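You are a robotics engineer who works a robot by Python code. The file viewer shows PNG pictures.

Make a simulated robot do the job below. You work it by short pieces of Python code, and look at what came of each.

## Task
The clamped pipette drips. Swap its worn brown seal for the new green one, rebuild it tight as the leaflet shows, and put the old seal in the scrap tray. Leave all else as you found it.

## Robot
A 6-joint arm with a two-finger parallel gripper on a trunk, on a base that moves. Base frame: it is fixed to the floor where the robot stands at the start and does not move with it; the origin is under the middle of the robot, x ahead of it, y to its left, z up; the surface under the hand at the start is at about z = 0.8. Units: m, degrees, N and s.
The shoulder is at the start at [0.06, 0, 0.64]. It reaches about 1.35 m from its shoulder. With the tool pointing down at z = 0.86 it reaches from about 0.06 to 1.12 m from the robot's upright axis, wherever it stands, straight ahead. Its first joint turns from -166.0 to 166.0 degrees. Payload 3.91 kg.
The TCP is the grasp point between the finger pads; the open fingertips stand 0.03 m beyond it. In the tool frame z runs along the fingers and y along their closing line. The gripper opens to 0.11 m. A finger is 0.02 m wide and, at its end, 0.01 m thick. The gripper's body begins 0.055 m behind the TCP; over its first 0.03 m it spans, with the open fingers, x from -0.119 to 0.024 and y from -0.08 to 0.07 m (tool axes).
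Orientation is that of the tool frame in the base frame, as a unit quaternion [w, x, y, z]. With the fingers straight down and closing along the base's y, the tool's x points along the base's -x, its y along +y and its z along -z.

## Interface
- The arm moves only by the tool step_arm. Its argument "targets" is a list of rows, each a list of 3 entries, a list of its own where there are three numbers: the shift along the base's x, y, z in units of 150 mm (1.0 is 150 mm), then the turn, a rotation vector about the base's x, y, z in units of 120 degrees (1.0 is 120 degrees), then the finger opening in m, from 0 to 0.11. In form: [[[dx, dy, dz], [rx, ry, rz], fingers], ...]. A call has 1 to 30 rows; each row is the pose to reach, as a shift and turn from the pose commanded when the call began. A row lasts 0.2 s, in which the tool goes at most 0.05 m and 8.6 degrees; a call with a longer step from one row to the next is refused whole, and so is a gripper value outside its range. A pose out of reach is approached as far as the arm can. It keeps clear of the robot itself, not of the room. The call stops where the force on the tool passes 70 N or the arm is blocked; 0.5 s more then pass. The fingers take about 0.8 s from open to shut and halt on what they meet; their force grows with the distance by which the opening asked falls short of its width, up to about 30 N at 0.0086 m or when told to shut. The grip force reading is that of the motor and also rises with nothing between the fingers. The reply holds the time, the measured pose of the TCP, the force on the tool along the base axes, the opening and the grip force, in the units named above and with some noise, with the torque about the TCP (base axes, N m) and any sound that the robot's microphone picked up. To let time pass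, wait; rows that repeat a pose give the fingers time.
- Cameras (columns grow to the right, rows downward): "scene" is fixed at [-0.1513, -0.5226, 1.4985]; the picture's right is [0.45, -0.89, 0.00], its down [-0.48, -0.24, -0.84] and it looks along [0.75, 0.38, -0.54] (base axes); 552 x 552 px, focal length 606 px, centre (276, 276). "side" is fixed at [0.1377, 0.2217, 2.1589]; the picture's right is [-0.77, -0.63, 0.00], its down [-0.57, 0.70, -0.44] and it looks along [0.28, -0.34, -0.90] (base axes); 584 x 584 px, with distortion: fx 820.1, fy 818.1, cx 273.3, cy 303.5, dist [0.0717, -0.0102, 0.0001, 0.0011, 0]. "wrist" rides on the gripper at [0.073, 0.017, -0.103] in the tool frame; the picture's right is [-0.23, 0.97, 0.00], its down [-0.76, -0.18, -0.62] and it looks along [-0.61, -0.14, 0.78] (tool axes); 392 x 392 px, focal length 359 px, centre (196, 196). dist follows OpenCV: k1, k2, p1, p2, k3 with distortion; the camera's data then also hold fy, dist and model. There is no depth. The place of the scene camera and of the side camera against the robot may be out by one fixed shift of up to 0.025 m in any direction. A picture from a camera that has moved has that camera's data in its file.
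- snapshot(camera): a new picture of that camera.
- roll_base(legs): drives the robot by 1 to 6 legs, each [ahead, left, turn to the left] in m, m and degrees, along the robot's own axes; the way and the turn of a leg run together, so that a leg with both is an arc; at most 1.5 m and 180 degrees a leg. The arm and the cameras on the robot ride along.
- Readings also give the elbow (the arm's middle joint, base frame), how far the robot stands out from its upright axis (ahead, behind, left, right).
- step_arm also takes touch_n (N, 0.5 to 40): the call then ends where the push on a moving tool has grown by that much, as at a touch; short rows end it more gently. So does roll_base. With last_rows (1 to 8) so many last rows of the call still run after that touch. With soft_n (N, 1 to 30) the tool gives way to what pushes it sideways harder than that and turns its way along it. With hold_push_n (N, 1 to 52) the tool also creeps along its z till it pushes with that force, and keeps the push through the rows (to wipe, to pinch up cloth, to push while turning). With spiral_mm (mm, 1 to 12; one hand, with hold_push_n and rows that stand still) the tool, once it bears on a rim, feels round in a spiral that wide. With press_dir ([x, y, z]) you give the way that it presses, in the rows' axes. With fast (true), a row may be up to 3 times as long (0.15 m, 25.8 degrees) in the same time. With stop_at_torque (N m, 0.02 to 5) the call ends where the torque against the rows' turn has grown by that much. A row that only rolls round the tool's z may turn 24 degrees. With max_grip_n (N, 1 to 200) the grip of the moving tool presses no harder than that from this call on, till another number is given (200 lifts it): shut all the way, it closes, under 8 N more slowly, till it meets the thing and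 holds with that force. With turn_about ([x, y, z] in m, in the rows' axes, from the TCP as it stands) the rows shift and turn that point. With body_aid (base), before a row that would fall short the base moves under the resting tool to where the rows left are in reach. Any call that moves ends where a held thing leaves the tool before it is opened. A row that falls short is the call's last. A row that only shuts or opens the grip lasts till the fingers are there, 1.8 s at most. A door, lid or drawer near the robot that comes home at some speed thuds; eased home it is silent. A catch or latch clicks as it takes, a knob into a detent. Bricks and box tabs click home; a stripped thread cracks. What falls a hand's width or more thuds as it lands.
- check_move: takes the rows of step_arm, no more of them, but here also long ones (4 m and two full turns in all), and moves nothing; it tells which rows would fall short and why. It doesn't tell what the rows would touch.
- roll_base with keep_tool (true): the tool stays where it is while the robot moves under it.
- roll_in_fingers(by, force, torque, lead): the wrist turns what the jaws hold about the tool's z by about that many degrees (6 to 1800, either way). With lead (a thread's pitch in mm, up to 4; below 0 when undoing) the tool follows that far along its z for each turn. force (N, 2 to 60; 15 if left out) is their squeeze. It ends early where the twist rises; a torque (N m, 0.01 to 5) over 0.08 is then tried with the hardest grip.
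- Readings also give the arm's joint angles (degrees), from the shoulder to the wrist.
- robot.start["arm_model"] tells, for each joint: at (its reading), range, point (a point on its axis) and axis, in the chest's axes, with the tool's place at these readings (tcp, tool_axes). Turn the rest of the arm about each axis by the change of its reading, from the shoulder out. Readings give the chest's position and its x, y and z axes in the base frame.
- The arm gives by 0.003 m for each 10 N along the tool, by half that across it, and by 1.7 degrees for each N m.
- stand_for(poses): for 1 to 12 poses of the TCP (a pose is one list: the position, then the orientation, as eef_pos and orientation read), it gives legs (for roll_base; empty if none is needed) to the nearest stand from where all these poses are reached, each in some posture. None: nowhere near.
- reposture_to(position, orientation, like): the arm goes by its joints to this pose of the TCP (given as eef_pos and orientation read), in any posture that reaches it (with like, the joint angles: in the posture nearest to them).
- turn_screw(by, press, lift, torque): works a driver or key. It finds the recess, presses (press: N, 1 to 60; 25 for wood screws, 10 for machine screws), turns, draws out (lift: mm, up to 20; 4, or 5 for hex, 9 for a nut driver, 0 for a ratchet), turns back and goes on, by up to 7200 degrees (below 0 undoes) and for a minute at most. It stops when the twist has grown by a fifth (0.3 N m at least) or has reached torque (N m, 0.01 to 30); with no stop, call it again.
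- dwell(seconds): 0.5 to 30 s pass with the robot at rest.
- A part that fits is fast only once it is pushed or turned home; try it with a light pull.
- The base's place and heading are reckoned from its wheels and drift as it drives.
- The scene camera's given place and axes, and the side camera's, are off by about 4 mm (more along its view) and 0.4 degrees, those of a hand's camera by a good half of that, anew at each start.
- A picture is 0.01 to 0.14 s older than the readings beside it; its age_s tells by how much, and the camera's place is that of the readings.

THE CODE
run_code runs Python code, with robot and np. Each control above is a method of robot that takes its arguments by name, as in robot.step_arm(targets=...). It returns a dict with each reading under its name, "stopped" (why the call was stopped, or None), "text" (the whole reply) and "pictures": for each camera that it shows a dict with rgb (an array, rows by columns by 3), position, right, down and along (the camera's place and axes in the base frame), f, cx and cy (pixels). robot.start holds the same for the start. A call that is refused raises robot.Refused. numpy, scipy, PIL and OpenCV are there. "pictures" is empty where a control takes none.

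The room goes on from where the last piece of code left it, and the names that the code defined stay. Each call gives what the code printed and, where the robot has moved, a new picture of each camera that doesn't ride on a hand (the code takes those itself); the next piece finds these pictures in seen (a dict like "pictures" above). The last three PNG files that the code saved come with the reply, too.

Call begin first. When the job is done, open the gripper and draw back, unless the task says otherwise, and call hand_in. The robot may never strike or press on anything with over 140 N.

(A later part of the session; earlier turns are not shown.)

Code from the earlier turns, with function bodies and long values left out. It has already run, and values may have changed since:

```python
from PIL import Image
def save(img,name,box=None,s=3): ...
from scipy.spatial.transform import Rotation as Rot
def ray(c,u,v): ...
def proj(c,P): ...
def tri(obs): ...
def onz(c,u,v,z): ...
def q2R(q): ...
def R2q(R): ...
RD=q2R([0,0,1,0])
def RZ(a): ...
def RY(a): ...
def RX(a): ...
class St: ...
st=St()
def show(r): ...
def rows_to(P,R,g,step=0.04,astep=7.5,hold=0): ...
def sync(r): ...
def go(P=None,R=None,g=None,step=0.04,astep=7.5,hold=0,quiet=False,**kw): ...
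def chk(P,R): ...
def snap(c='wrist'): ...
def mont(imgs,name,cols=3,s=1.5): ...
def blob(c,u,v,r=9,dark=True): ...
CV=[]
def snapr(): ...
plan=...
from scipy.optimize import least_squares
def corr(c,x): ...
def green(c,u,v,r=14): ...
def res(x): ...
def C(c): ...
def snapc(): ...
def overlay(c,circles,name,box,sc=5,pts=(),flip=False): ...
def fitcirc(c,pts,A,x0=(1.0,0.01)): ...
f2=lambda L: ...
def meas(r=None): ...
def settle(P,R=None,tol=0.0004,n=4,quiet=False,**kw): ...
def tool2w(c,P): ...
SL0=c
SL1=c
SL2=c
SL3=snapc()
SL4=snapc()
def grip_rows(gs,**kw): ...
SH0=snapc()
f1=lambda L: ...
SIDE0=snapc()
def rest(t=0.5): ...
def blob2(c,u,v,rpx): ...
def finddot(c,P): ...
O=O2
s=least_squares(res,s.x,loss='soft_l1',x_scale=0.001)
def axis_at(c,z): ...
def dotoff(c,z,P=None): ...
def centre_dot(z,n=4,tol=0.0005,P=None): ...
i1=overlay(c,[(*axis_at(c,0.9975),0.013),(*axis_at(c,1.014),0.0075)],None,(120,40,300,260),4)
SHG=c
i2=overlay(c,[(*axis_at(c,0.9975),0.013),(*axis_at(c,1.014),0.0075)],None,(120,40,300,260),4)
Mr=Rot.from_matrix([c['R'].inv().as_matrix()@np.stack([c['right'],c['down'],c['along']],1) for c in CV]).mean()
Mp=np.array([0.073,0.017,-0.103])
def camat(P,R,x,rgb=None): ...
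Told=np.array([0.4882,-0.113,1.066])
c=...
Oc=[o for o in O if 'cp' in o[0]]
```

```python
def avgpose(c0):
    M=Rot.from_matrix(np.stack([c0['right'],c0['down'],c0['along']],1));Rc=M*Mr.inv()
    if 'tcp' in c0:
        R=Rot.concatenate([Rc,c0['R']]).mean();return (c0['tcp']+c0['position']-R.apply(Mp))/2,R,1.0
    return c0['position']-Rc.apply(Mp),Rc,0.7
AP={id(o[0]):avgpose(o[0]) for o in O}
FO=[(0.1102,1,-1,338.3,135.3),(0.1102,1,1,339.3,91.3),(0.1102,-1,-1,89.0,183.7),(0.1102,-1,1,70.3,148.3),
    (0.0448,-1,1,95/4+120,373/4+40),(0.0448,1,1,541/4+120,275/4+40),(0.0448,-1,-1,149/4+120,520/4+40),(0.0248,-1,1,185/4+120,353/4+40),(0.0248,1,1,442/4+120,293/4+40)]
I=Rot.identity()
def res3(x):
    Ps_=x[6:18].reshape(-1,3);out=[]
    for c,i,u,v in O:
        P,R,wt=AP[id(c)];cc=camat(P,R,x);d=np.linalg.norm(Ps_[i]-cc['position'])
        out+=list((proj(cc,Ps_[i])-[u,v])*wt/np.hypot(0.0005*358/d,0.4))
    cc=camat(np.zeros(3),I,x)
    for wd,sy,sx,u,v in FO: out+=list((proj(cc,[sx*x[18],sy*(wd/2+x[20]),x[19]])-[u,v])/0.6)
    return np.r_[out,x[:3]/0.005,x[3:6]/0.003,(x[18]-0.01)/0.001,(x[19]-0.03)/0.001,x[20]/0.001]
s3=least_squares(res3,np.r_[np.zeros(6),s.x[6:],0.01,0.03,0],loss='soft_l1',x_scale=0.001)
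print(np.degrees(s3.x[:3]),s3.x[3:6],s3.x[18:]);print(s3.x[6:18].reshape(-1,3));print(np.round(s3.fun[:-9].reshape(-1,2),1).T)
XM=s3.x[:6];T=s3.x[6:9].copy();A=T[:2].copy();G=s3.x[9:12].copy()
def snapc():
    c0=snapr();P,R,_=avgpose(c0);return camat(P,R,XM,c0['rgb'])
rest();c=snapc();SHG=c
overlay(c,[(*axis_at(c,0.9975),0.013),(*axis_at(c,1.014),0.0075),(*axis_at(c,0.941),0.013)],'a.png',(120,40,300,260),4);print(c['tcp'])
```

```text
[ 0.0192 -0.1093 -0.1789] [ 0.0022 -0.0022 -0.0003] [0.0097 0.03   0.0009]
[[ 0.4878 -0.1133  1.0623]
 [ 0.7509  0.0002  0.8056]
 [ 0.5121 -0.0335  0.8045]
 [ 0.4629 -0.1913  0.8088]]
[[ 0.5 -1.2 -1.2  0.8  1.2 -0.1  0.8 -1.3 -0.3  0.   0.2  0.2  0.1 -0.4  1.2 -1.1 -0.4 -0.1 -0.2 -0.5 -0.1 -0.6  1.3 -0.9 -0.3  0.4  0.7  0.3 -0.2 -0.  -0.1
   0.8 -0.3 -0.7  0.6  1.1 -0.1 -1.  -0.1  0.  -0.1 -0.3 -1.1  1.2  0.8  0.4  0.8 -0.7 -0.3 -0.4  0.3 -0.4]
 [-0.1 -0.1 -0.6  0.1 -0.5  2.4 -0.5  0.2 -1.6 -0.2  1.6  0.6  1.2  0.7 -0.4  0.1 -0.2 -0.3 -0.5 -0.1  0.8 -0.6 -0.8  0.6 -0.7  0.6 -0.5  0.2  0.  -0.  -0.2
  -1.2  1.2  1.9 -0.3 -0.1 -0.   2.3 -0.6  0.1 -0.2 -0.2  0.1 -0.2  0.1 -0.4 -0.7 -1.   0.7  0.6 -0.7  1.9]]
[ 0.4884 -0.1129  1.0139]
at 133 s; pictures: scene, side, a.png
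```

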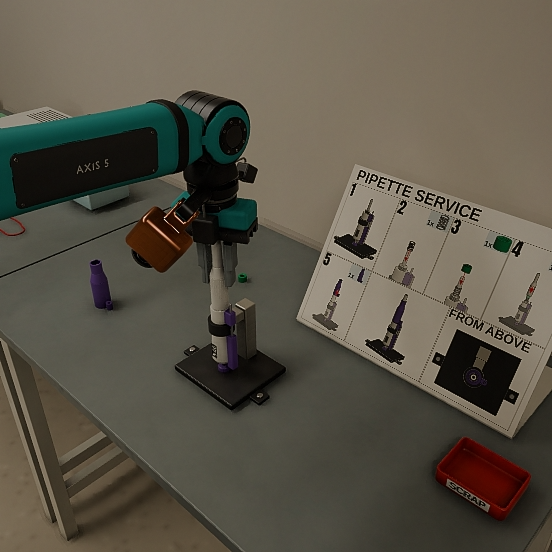

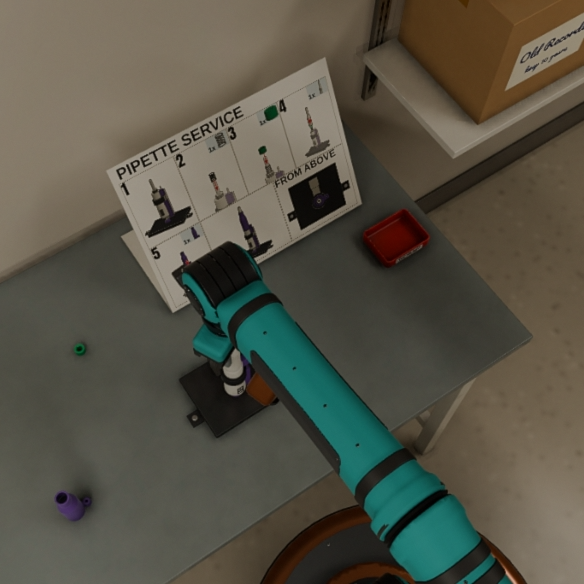

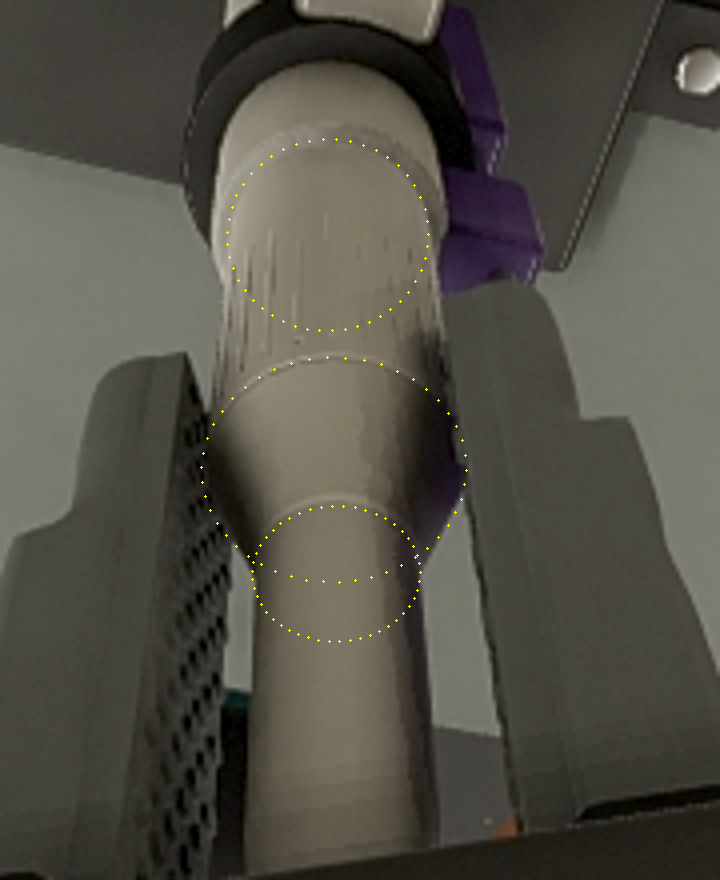

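```python
def meanF(r):
    for l in r['text'].split('\n'):
        if l.startswith('mean force'): return np.array(eval(l.split(':')[1]))
    return np.array(r['contact_force'])
def turn(a,dz=0,astep=5,hold=3,**kw):
    r=go(st.p+[0,0,dz],RZ(a)*st.R,astep=astep,hold=hold,**kw);print('     meanF',meanF(r),'cmd z',round(st.p[2],4));return r
go(st.p+[-0.0003,0.0004,0.0006],hold=2)
UI=[]
for a in [3,3,4,10,20]:
    turn(a,astep=3);UI.append(snapc())
mont([c['rgb'][40:220,130:290] for c in UI],'a.png',5,2)
```

```text
t 134.1 p [ 0.4882 -0.112   1.0128] ypr [-170.2    0.2    0. ] F [-0.8, -5.1, -1.9] T [-0.02, 0.04, 0.0] w 0.0248 gf 30.0 stop: None
t 135.0 p [ 0.4882 -0.112   1.0128] ypr [-167.6    0.2    0.1] F [2.6, -4.4, 0.1] T [-0.01, -0.06, -0.17] w 0.0248 gf 30.0 stop: None
     meanF [ 2.99 -4.33  0.32] cmd z 1.0126
t 135.9 p [ 0.4883 -0.112   1.0128] ypr [-164.5    0.1    0. ] F [-2.0, -3.3, -0.1] T [-0.02, -0.03, -0.21] w 0.0248 gf 29.6 stop: None
     meanF [-1.02 -2.87 -0.31] cmd z 1.0126
t 137.0 p [ 0.4882 -0.112   1.0128] ypr [-160.4    0.1    0. ] F [1.1, -1.1, 0.4] T [0.0, -0.05, -0.16] w 0.0248 gf 30.0 stop: None
     meanF [ 1.47 -0.62 -0.09] cmd z 1.0126
t 138.5 p [ 0.4881 -0.1118  1.0129] ypr [-150.2    0.3    0.2] F [4.0, -4.0, 0.2] T [0.01, -0.02, -0.1] w 0.0248 gf 29.6 stop: None
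     meanF [ 4.06 -3.93  0.27] cmd z 1.0126
t 140.6 p [ 0.488  -0.1117  1.013 ] ypr [-129.9    0.2    0.1] F [3.4, -3.7, -0.4] T [0.01, -0.03, -0.01] w 0.0248 gf 29.5 stop: None
     meanF [ 4.09 -3.71  0.02] cmd z 1.0126
at 141 s; pictures: scene, side, a.png
```

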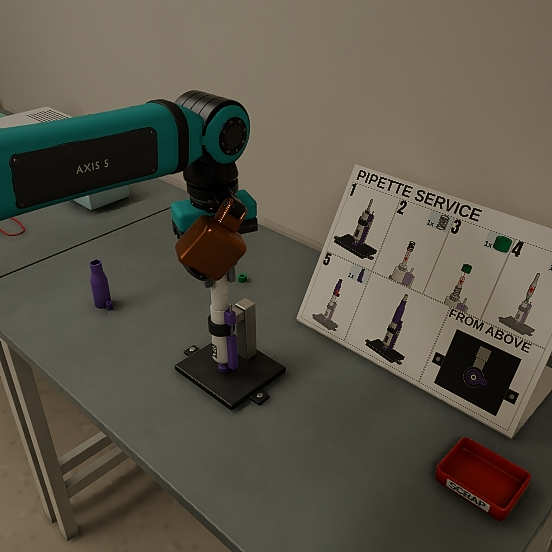

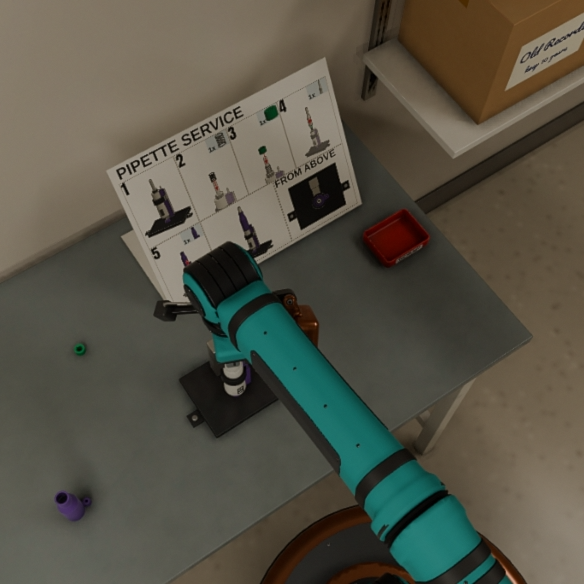

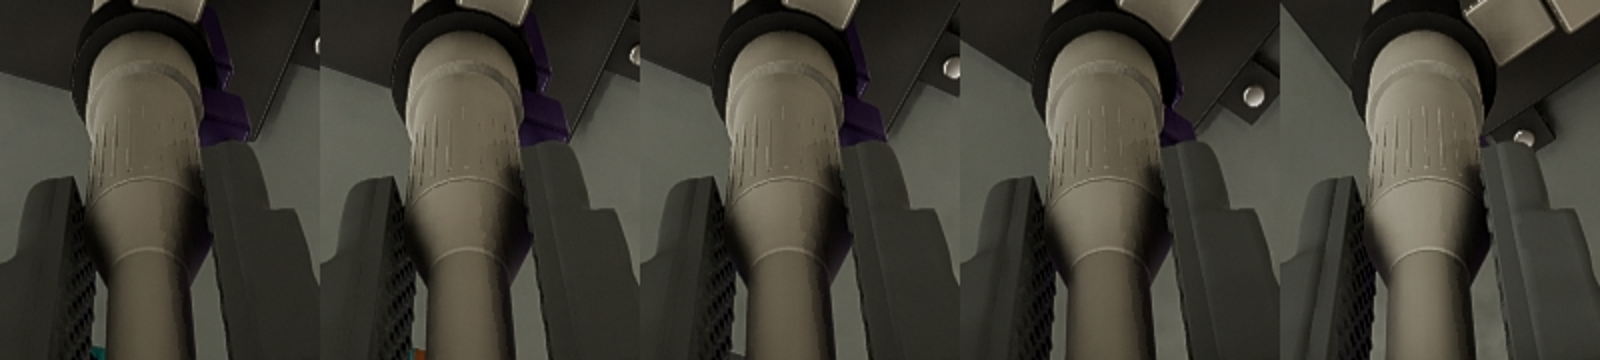

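```python
def yaw(r=None): return (q2R((r or st.r)['orientation'])*RD.inv()).as_euler('ZYX',degrees=True)[0]
F=meanF(st.r);UI=[]
for i in range(9):
    d=np.array([F[0]*0.00008,F[1]*0.00008,0.0002+np.clip(F[2]+1.0,-3,5)*0.00015])
    r=go(st.p+d,RZ(30)*st.R,astep=7.5,hold=3);F=meanF(r);print('     meanF',F,'cmd',st.p)
    UI.append(snapc())
    if r['stopped'] or np.abs(F).max()>15 or 'heard' in r['text']: break
mont([c['rgb'][40:220,130:290] for c in UI],'a.png',5,2)
```

```text
t 142.1 p [ 0.4878 -0.1117  1.0131] ypr [-100.2    0.2   -0. ] F [1.9, 0.1, -3.4] T [-0.06, 0.0, -0.03] w 0.0248 gf 29.9 stop: None
     meanF [ 0.96 -0.31 -2.93] cmd [ 0.4893 -0.113   1.013 ]
t 143.6 p [ 0.4864 -0.1126  1.014 ] ypr [-70.2   0.1  -0.1] F [0.9, -0.7, 0.3] T [-0.01, -0.05, -0.01] w 0.0248 gf 30.1 stop: None
     meanF [-0.25  0.74  0.06] cmd [ 0.4894 -0.113   1.0129]
t 145.1 p [ 0.4863 -0.1127  1.0141] ypr [-40.2   0.4  -0. ] F [-3.7, -2.2, 0.9] T [-0.01, -0.06, -0.06] w 0.0248 gf 29.9 stop: None
     meanF [-3.19 -2.73  0.39] cmd [ 0.4894 -0.113   1.0132]
t 146.6 p [ 0.4861 -0.113   1.0143] ypr [-10.    0.2   0.1] F [-1.9, -1.3, -0.8] T [-0.14, 0.16, -0.04] w 0.0248 gf 29.6 stop: None
     meanF [-2.16 -1.84  0.34] cmd [ 0.4891 -0.1132  1.0136]
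t 148.1 p [ 0.486  -0.1131  1.0144] ypr [19.8  0.1 -0.1] F [0.0, -5.2, -0.1] T [-0.12, 0.12, -0.01] w 0.0248 gf 30.0 stop: None
     meanF [-0.57 -5.   -0.3 ] cmd [ 0.489  -0.1133  1.014 ]
t 149.6 p [ 0.4882 -0.1139  1.0149] ypr [50.1  0.4 -0.2] F [-0.6, -5.7, -2.2] T [0.0, 0.0, -0.01] w 0.0248 gf 29.9 stop: None
     meanF [-0.68 -5.68 -2.28] cmd [ 0.4889 -0.1137  1.0143]
t 151.1 p [ 0.4884 -0.114   1.015 ] ypr [80.   0.2 -0.1] F [1.4, -0.2, -3.8] T [0.01, -0.07, -0.04] w 0.0248 gf 30.0 stop: None
     meanF [ 0.61 -1.03 -2.54] cmd [ 0.4889 -0.1142  1.0143]
t 152.6 p [ 0.4886 -0.114   1.0152] ypr [110.1   0.3  -0. ] F [3.3, -4.1, -0.6] T [0.01, -0.06, 0.03] w 0.0248 gf 30.0 stop: None
     meanF [ 2.13 -4.03 -0.11] cmd [ 0.4889 -0.1143  1.0143]
t 154.1 p [ 0.4889 -0.1135  1.014 ] ypr [139.6   0.2  -0.1] F [2.6, 0.0, -3.9] T [-0.01, -0.03, 0.02] w 0.0248 gf 30.1 stop: None
     meanF [ 2.53 -0.79 -3.06] cmd [ 0.4891 -0.1146  1.0146]
at 154 s; pictures: scene, side, a.png
```

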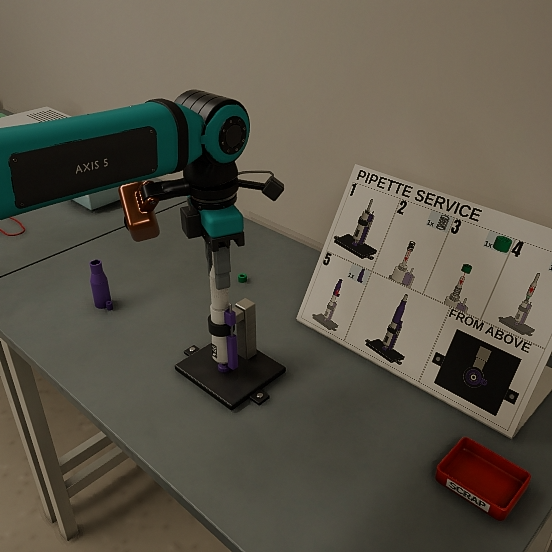

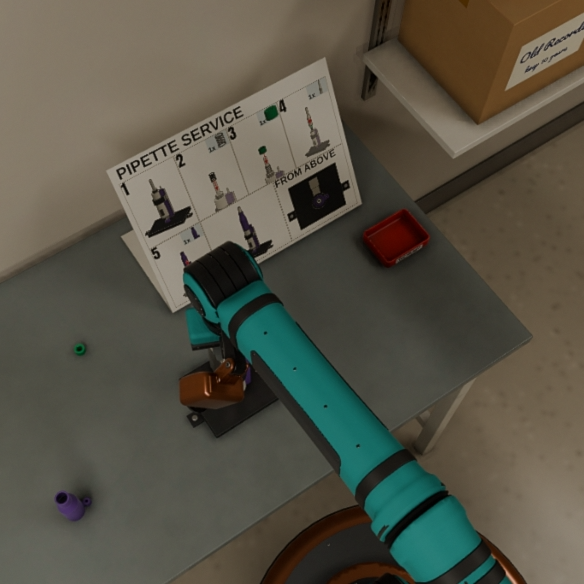

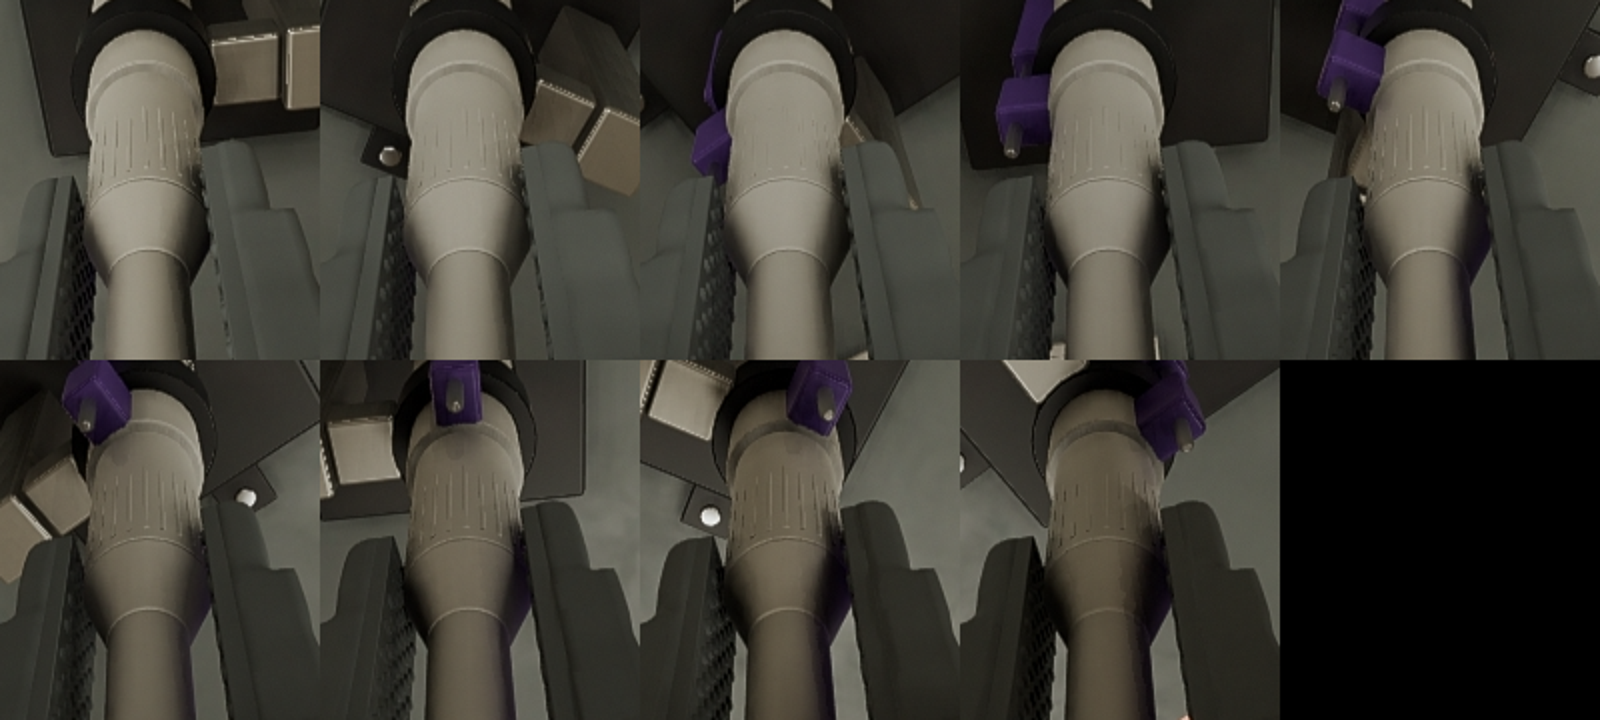

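```python
total=310
def regrip(y_to,y_from,z,xy=(0.4890,-0.1133)):
    grip_rows([0.022,0.028,0.04,0.04])
    n=int(np.ceil(abs(y_to-y_from)/150))
    for k in range(1,n+1):
        go([xy[0],xy[1],z],RZ(y_from+(y_to-y_from)*k/n)*RD,astep=8,quiet=True)
    go(hold=2)
    rest();c=snapc()
    return c
c=regrip(-170,140,1.0145)
i1=overlay(c,[(*axis_at(c,0.9995),0.013)],None,(120,40,300,260),4)
grip_rows([0.032,0.026,0.02,0,0,0]);rest();c=snapc()
i2=overlay(c,[(*axis_at(c,0.9995),0.013)],None,(120,40,300,260),4)
Image.fromarray(np.hstack([i1,i2])).save('a.png')
```

```text
t 155.3 p [ 0.4872 -0.1142  1.0164] ypr [139.9   0.2  -0.1] F [-0.6, -0.4, 0.7] T [0.02, -0.02, -0.01] w 0.0396 gf 0.0 stop: None
t 165.3 p [ 0.4871 -0.1128  1.0142] ypr [-170.1   -0.     0.1] F [0.1, 0.3, 0.1] T [-0.02, -0.01, 0.04] w 0.0396 gf 0.0 stop: None
t 167.6 p [ 0.4871 -0.114   1.0146] ypr [-170.1   -0.     0.2] F [3.9, -4.9, 1.0] T [-0.03, 0.01, -0.02] w 0.0241 gf 29.5 stop: None
at 168 s; pictures: scene, side, a.png
```

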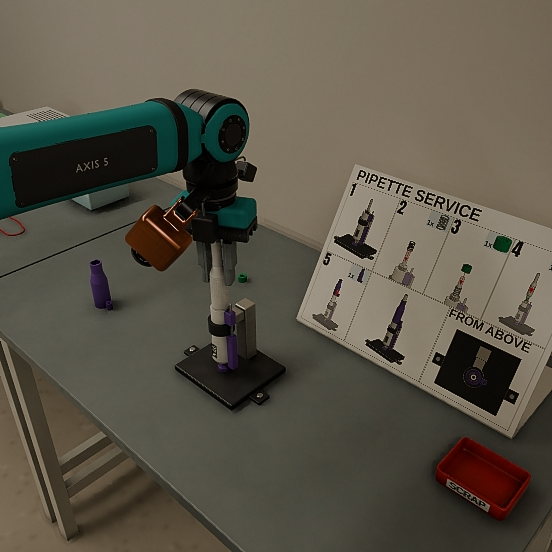

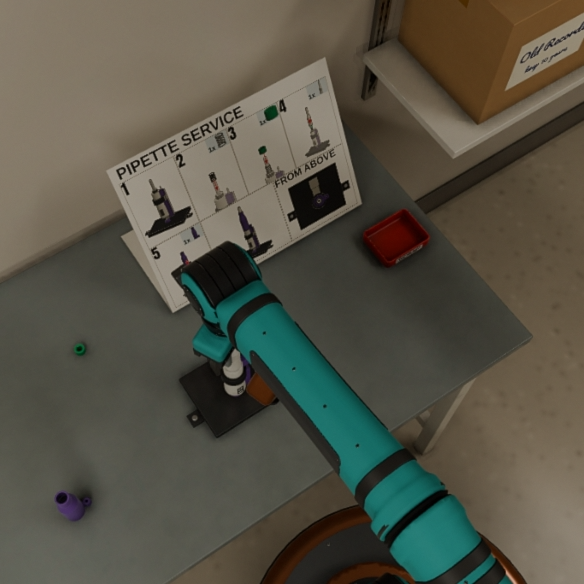

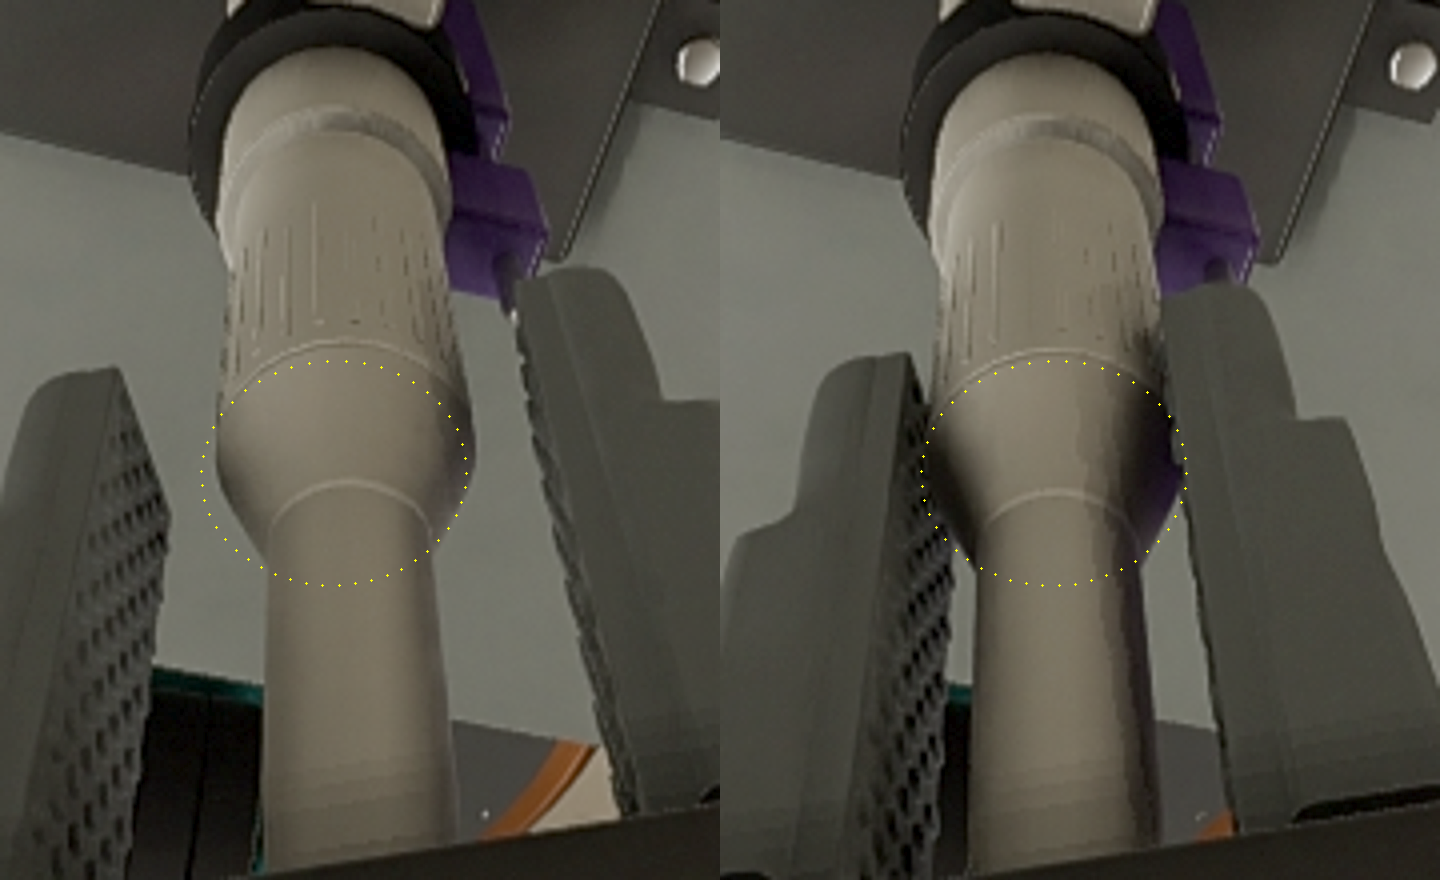

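```python
def unscrew(n=10):
    global total
    F=meanF(st.r);UI=[];z0=st.p[2]
    for i in range(n):
        d=np.array([F[0]*0.00008,F[1]*0.00008,0.00017+np.clip(F[2]+2.5,-3,5)*0.00015])
        r=go(st.p+d,RZ(30)*st.R,astep=7.5,hold=3);F=meanF(r);total+=30;print('     meanF',F,'cmd',st.p,total)
        UI.append(snapc())
        if r['stopped'] or np.abs(F).max()>15 or 'heard' in r['text'] or st.p[2]-z0>0.005: break
    mont([c['rgb'][40:220,130:290] for c in UI],'a.png',5,2)
unscrew()
```

```text
t 169.6 p [ 0.487  -0.1139  1.0147] ypr [-140.4   -0.     0.4] F [3.1, -3.5, 0.6] T [-0.03, -0.04, -0.02] w 0.0241 gf 29.8 stop: None
     meanF [ 3.01 -3.39  0.22] cmd [ 0.4893 -0.1137  1.0151] 340
t 171.1 p [ 0.4871 -0.114   1.0149] ypr [-110.1   -0.2    0. ] F [-4.7, 0.7, 0.1] T [-0.02, -0.08, -0.02] w 0.0241 gf 29.3 stop: None
     meanF [-3.95 -1.18  0.05] cmd [ 0.4895 -0.114   1.0157] 370
t 172.6 p [ 0.4869 -0.114   1.015 ] ypr [-80.2  -0.    0.2] F [0.7, 0.0, -2.7] T [0.01, -0.05, -0.04] w 0.0241 gf 28.9 stop: None
     meanF [ 0.07 -0.08 -2.8 ] cmd [ 0.4892 -0.114   1.0162] 400
t 174.1 p [ 0.4867 -0.1141  1.0151] ypr [-50.3  -0.1   0.2] F [1.6, -0.2, -3.5] T [-0.04, -0.07, 0.04] w 0.0241 gf 29.2 stop: None
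     meanF [ 0.63 -0.05 -3.35] cmd [ 0.4892 -0.1141  1.0164] 430
t 175.6 p [ 0.487  -0.113   1.0157] ypr [-19.9  -0.1   0.1] F [-2.6, -1.5, -0.2] T [-0.03, -0.04, 0.02] w 0.0241 gf 29.7 stop: None
     meanF [-2.25 -1.4  -0.52] cmd [ 0.4893 -0.1141  1.0164] 460
t 177.3 p [ 0.487  -0.1132  1.0159] ypr [10.1  0.1  0. ] F [-5.2, 0.9, -3.3] T [-0.01, -0.08, -0.02] w 0.0241 gf 29.7 stop: None
     meanF [-4.72  0.66 -3.25] cmd [ 0.4891 -0.1142  1.0169] 490
t 178.8 p [ 0.4868 -0.1133  1.016 ] ypr [40.   0.  -0.1] F [5.8, 0.2, -3.0] T [0.01, -0.05, -0.01] w 0.0241 gf 29.7 stop: None
     meanF [ 4.59  0.37 -2.87] cmd [ 0.4887 -0.1141  1.0169] 520
t 180.4 p [ 0.487  -0.1133  1.0162] ypr [69.8  0.   0. ] F [1.9, -1.0, -4.0] T [-0.02, -0.04, -0.03] w 0.0241 gf 29.8 stop: None
     meanF [ 2.13 -1.51 -3.38] cmd [ 0.4891 -0.1141  1.017 ] 550
t 181.8 p [ 0.4874 -0.1136  1.0167] ypr [100.1  -0.    0.2] F [-1.2, 2.4, -3.4] T [-0.02, -0.08, -0.01] w 0.0241 gf 29.5 stop: None
     meanF [-1.13  2.42 -3.29] cmd [ 0.4892 -0.1142  1.0171] 580
t 183.4 p [ 0.4875 -0.1135  1.0168] ypr [129.9  -0.2   0.1] F [0.0, 2.9, -3.7] T [0.03, -0.06, -0.01] w 0.0241 gf 29.4 stop: None
     meanF [-0.74  2.58 -3.37] cmd [ 0.4891 -0.114   1.0171] 610
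at 183 s; pictures: scene, side, a.png
```

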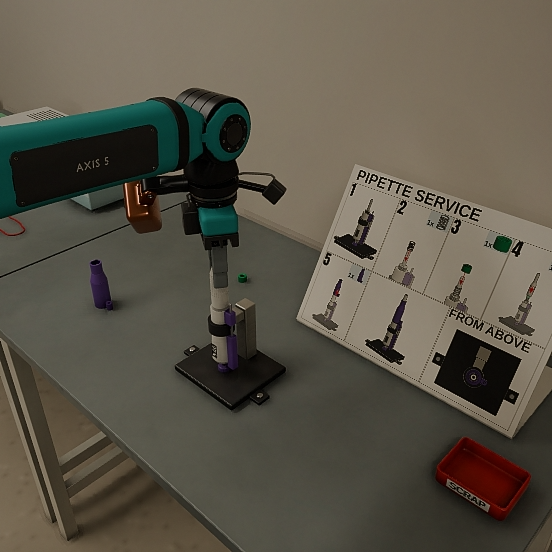

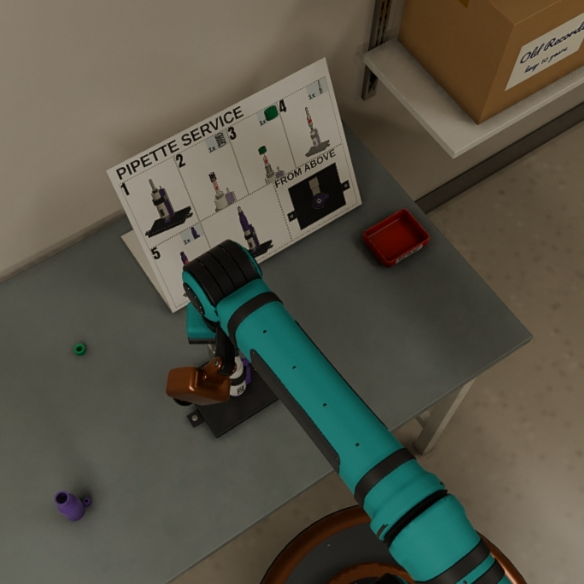

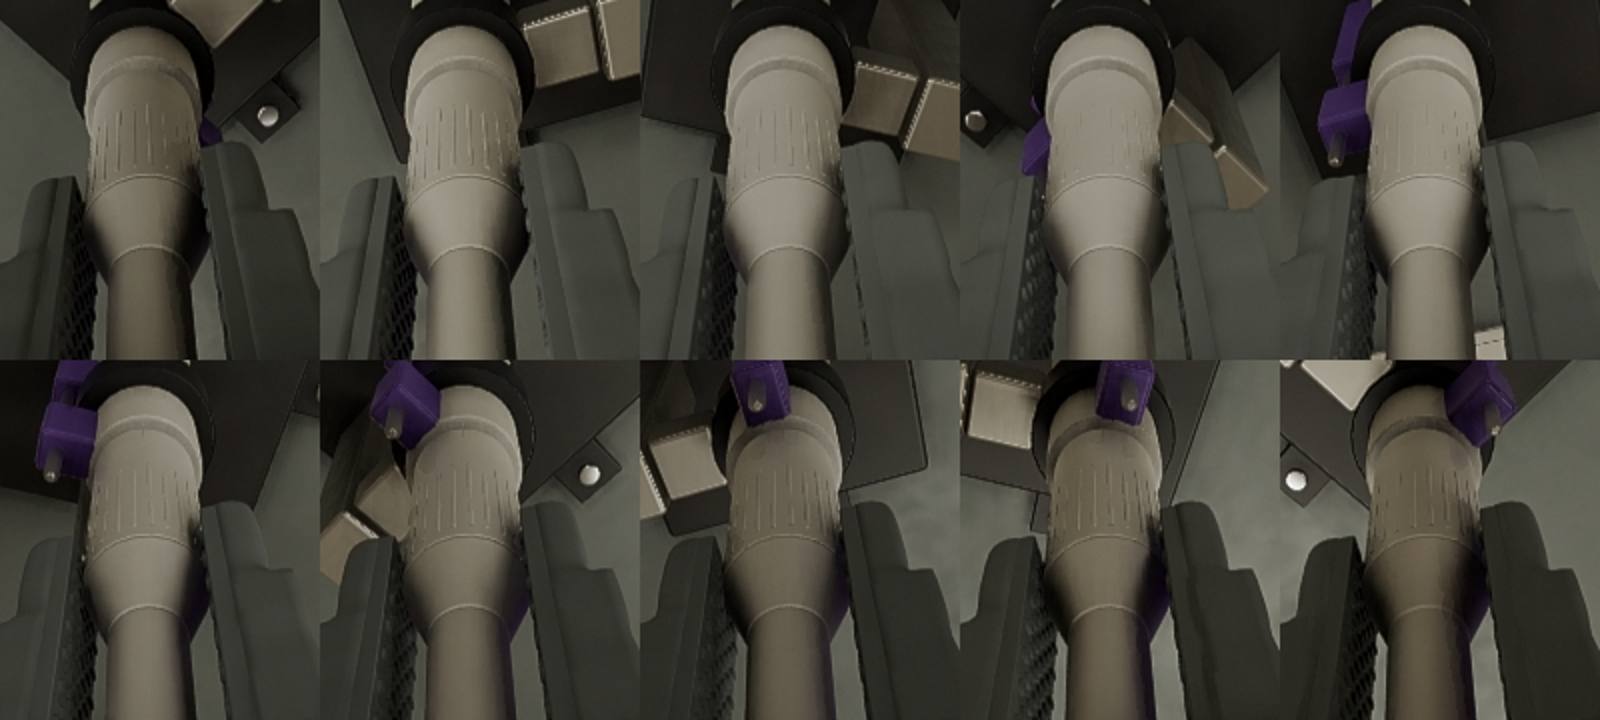

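```python
c=regrip(-170,130,1.0158,xy=(0.4895,-0.1138))
i1=overlay(c,[(*axis_at(c,1.001),0.013)],None,(120,40,300,260),4)
grip_rows([0.032,0.026,0.02,0,0,0]);rest();c=snapc()
i2=overlay(c,[(*axis_at(c,1.001),0.013)],None,(120,40,300,260),4)
Image.fromarray(np.hstack([i1,i2])).save('b.png')
unscrew()
```

```text
t 185.7 p [ 0.4873 -0.1141  1.017 ] ypr [130.1  -0.1   0. ] F [0.2, 0.2, 0.4] T [-0.01, 0.01, 0.01] w 0.0395 gf 0.0 stop: None
t 195.0 p [ 0.4874 -0.1132  1.017 ] ypr [-169.9    0.     0. ] F [0.5, -1.0, -0.1] T [-0.04, 0.0, -0.04] w 0.0395 gf 0.0 stop: None
t 197.3 p [ 0.4882 -0.1128  1.0165] ypr [-169.9   -0.1   -0. ] F [1.9, -1.0, -1.1] T [0.01, -0.06, 0.01] w 0.0244 gf 29.2 stop: None
t 199.3 p [ 0.488  -0.1124  1.0166] ypr [-140.    -0.1    0.1] F [2.1, -0.2, 0.4] T [0.0, -0.03, -0.06] w 0.0244 gf 29.3 stop: None
     meanF [ 1.41 -0.25  0.12] cmd [ 0.4896 -0.1139  1.0164] 640
t 200.8 p [ 0.4884 -0.1121  1.0171] ypr [-110.1   -0.1    0.1] F [0.8, -0.5, -5.7] T [0.01, -0.05, -0.02] w 0.0244 gf 28.6 stop: None
     meanF [ 1.01 -0.69 -5.77] cmd [ 0.4897 -0.1139  1.017 ] 670
t 202.3 p [ 0.488  -0.1121  1.0172] ypr [-80.2  -0.1   0.1] F [-1.8, 2.3, -0.2] T [0.02, -0.01, -0.05] w 0.0244 gf 28.8 stop: None
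     meanF [-1.11  2.79 -0.46] cmd [ 0.4898 -0.114   1.0167] 700
t 203.8 p [ 0.4875 -0.1129  1.0173] ypr [-49.9   0.2   0.1] F [-1.4, 3.8, -5.0] T [0.03, -0.04, -0.04] w 0.0244 gf 29.0 stop: None
     meanF [-1.73  2.48 -4.81] cmd [ 0.4897 -0.1138  1.0172] 730
t 205.3 p [ 0.4874 -0.1132  1.0175] ypr [-20.3   0.3  -0.1] F [-9.7, -1.1, -2.1] T [0.02, 0.07, -0.02] w 0.0244 gf 29.2 stop: None
     meanF [-7.85 -0.54 -1.94] cmd [ 0.4896 -0.1136  1.017 ] 760
t 206.8 p [ 0.4873 -0.1137  1.0172] ypr [10.2  0.1 -0.1] F [-2.4, -1.4, -0.4] T [-0.13, 0.15, -0.04] w 0.0244 gf 28.8 stop: None
     meanF [-2.81 -0.79  0.14] cmd [ 0.489  -0.1136  1.0173] 790
t 208.3 p [ 0.4876 -0.114   1.0173] ypr [40.1  0.4 -0.2] F [-5.1, -2.8, -2.0] T [-0.06, 0.0, -0.04] w 0.0244 gf 28.9 stop: None
     meanF [-4.13 -2.74 -1.25] cmd [ 0.4887 -0.1137  1.0178] 820
t 209.8 p [ 0.4873 -0.1139  1.017 ] ypr [69.6  0.3 -0.1] F [-2.6, -2.0, -2.3] T [-0.19, -0.16, -0.01] w 0.0244 gf 28.8 stop: None
     meanF [-2.79 -1.79 -1.77] cmd [ 0.4884 -0.1139  1.0182] 850
t 211.3 p [ 0.4875 -0.1139  1.0172] ypr [100.1   0.4  -0. ] F [2.4, -4.6, -1.5] T [0.02, -0.06, -0.05] w 0.0244 gf 28.9 stop: None
     meanF [-0.08 -4.4  -3.08] cmd [ 0.4882 -0.114   1.0185] 880
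t 212.8 p [ 0.488  -0.1138  1.0185] ypr [129.9   0.2  -0.1] F [2.3, 0.0, -4.6] T [-0.05, -0.01, -0.04] w 0.0244 gf 29.2 stop: None
     meanF [ 2.39 -0.42 -4.86] cmd [ 0.4882 -0.1144  1.0186] 910
at 213 s; pictures: scene, side, b.png, a.png
```

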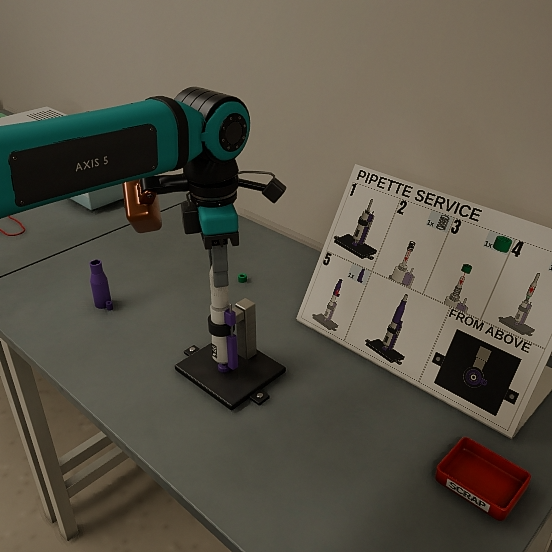

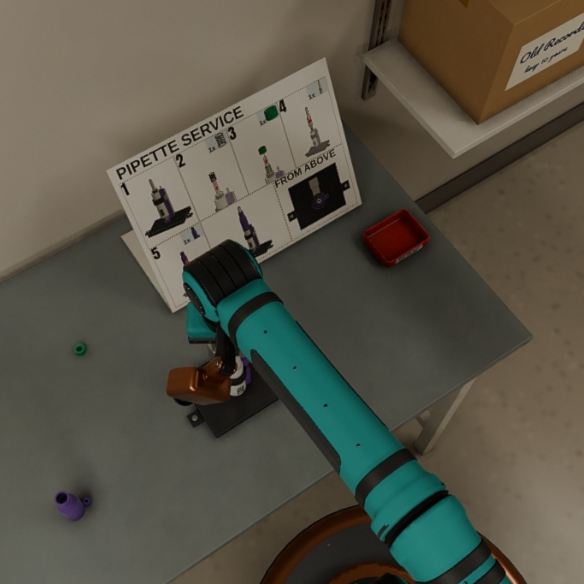

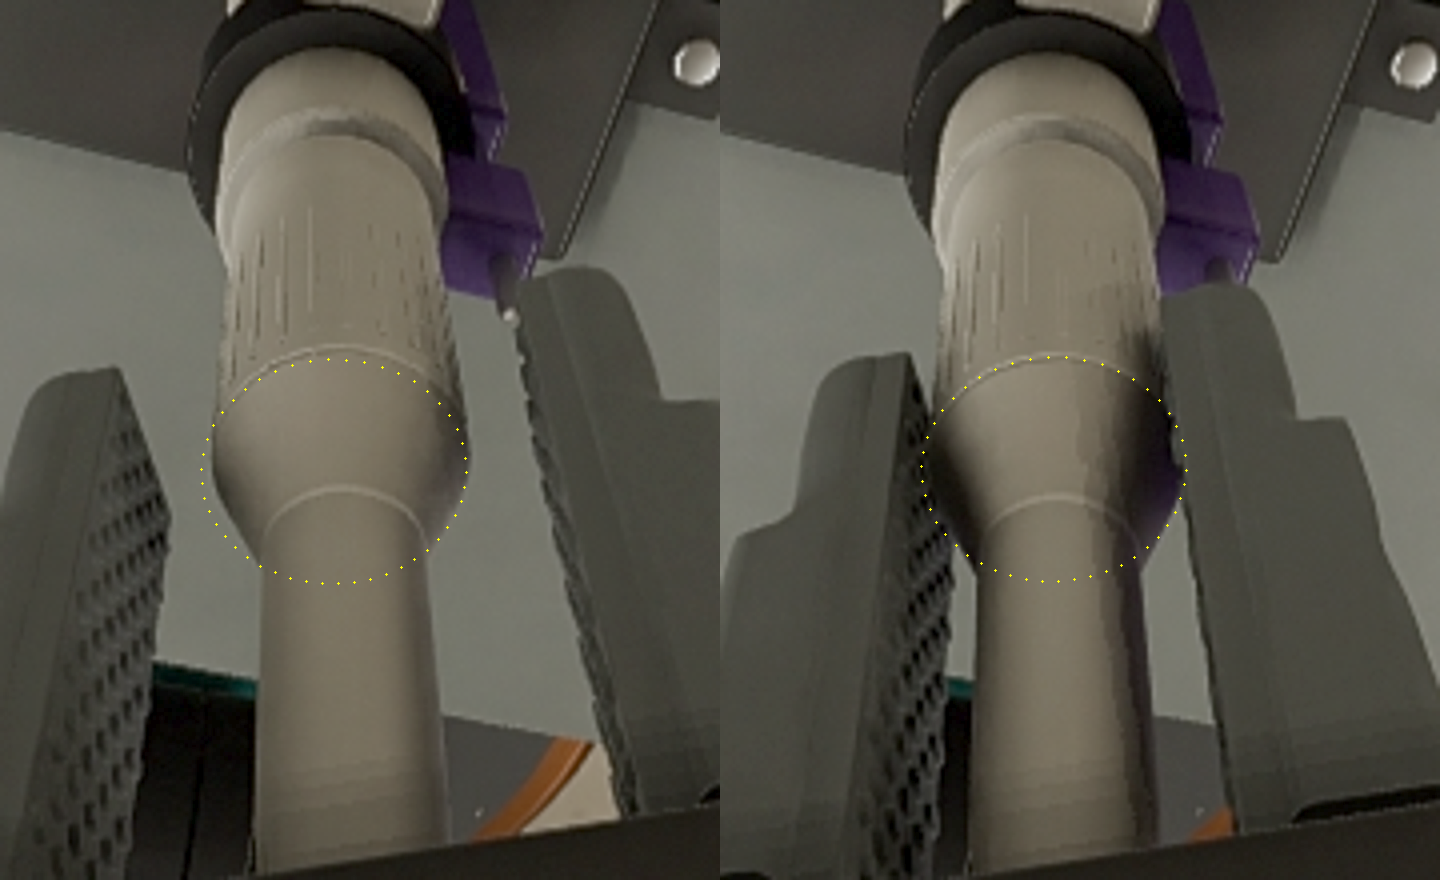

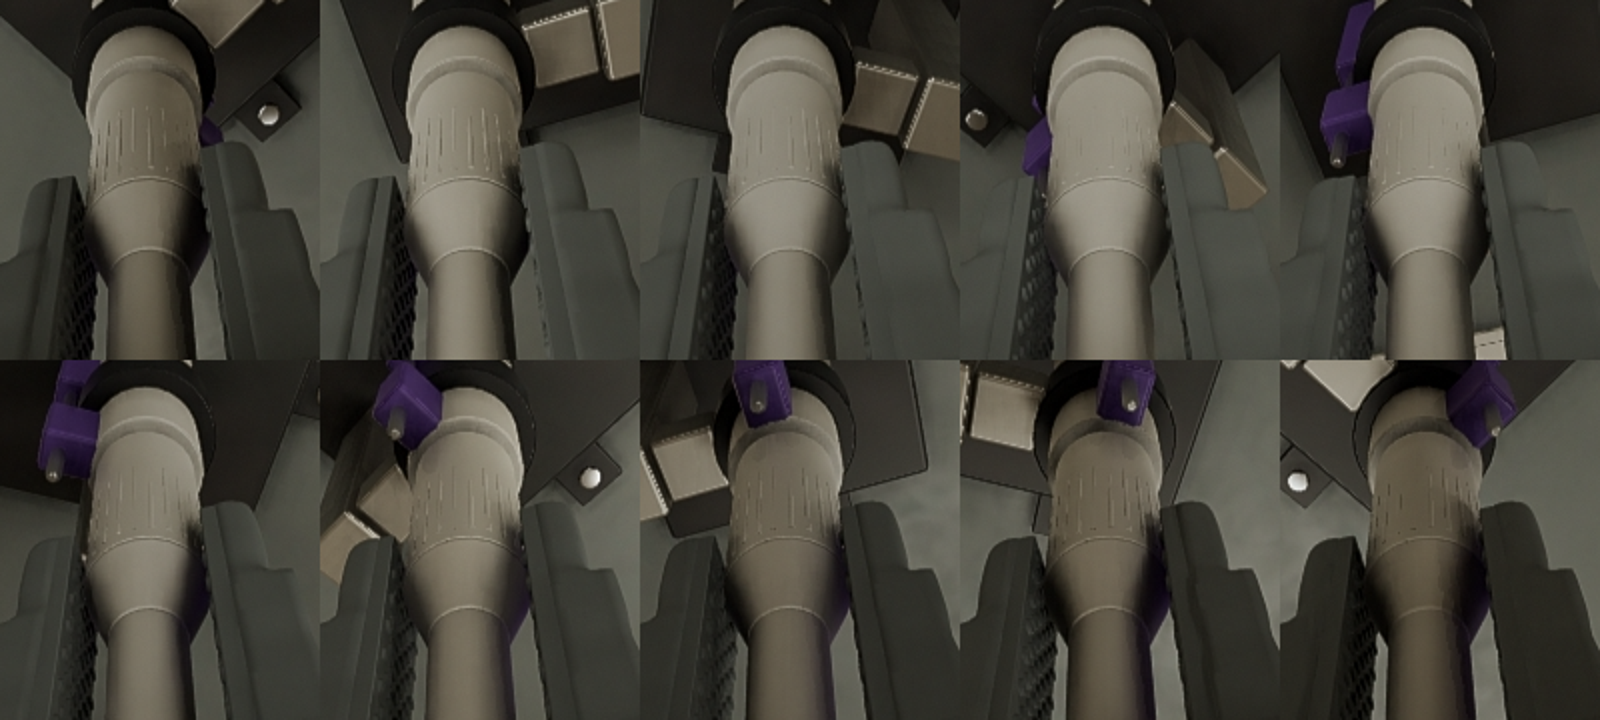

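```python
c=regrip(-170,130,1.0172,xy=(0.4893,-0.1138))
i1=overlay(c,[(*axis_at(c,1.0025),0.013)],None,(120,40,300,260),4)
grip_rows([0.032,0.026,0.02,0,0,0]);rest();c=snapc()
i2=overlay(c,[(*axis_at(c,1.0025),0.013)],None,(120,40,300,260),4)
Image.fromarray(np.hstack([i1,i2])).save('b.png')
unscrew()
```

```text
t 215.1 p [ 0.4885 -0.1137  1.0185] ypr [129.9   0.2   0.1] F [-0.6, -0.3, 0.5] T [-0.02, -0.01, -0.02] w 0.0397 gf 0.0 stop: None
t 224.3 p [ 0.4877 -0.1119  1.0185] ypr [-170.    -0.2    0.1] F [-0.3, 0.5, 1.0] T [0.02, 0.0, 0.0] w 0.0397 gf 0.1 stop: None
t 226.4 p [ 0.4878 -0.1138  1.0189] ypr [-170.     0.2    0.1] F [0.7, -1.6, 0.0] T [-0.01, -0.07, 0.0] w 0.0245 gf 29.7 stop: None
t 228.4 p [ 0.4879 -0.114   1.019 ] ypr [-140.2    0.2   -0.2] F [0.8, 3.9, 0.0] T [0.03, -0.01, -0.02] w 0.0245 gf 29.5 stop: None
     meanF [-0.65  2.47  0.67] cmd [ 0.4894 -0.1139  1.0177] 940
t 229.9 p [ 0.488  -0.1138  1.0192] ypr [-109.8    0.1   -0.1] F [-3.3, -2.7, 1.1] T [-0.01, -0.06, -0.03] w 0.0245 gf 29.7 stop: None
     meanF [-3.17 -2.06  0.19] cmd [ 0.4894 -0.1137  1.0184] 970
t 231.4 p [ 0.488  -0.1138  1.0193] ypr [-80.2   0.1  -0.1] F [-3.3, -2.9, -1.9] T [0.0, -0.11, -0.01] w 0.0245 gf 29.1 stop: None
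     meanF [-3.33 -2.18 -1.7 ] cmd [ 0.4891 -0.1139  1.0189] 1000
t 232.9 p [ 0.4879 -0.1138  1.0194] ypr [-50.    0.1  -0.2] F [0.9, -1.5, -2.3] T [-0.02, -0.07, 0.0] w 0.0245 gf 29.0 stop: None
     meanF [-0.27 -1.05 -2.23] cmd [ 0.4889 -0.114   1.0192] 1030
t 234.4 p [ 0.4872 -0.114   1.0199] ypr [-19.7   0.3  -0.1] F [-4.4, 0.2, -2.9] T [0.01, -0.02, -0.04] w 0.0245 gf 29.3 stop: None
     meanF [-3.72  0.59 -2.82] cmd [ 0.4888 -0.1141  1.0194] 1060
t 235.9 p [ 0.4871 -0.1128  1.0209] ypr [10.1 -0.1 -0.1] F [-0.8, -1.5, 0.0] T [-0.06, 0.03, -0.02] w 0.0245 gf 29.0 stop: None
     meanF [-0.06 -1.04  0.04] cmd [ 0.4885 -0.1141  1.0196] 1090
t 237.4 p [ 0.4868 -0.1143  1.0206] ypr [39.8  0.   0. ] F [0.4, -0.1, -0.6] T [-0.01, 0.03, -0.03] w 0.0245 gf 29.8 stop: None
     meanF [-0.05  0.07 -0.42] cmd [ 0.4885 -0.1141  1.0201] 1120
t 238.9 p [ 0.4868 -0.1144  1.0203] ypr [70.2 -0.1  0.1] F [1.3, -0.4, 0.1] T [0.0, -0.07, 0.01] w 0.0245 gf 29.7 stop: None
     meanF [ 0.76  0.28 -0.46] cmd [ 0.4885 -0.1141  1.0206] 1150
t 240.4 p [ 0.4883 -0.114   1.0211] ypr [99.7 -0.   0.2] F [1.7, 0.0, -1.1] T [0.05, -0.1, 0.0] w 0.0245 gf 29.1 stop: None
     meanF [0.48 0.15 0.02] cmd [ 0.4886 -0.1141  1.0211] 1180
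t 241.9 p [ 0.486  -0.1134  1.0226] ypr [129.7  -0.1   0.2] F [0.5, -0.4, 0.5] T [-0.01, -0.03, 0.01] w 0.0245 gf 29.7 stop: None
     meanF [ 0.12 -0.16 -0.19] cmd [ 0.4886 -0.1141  1.0216] 1210
at 242 s; pictures: scene, side, b.png, a.png
```

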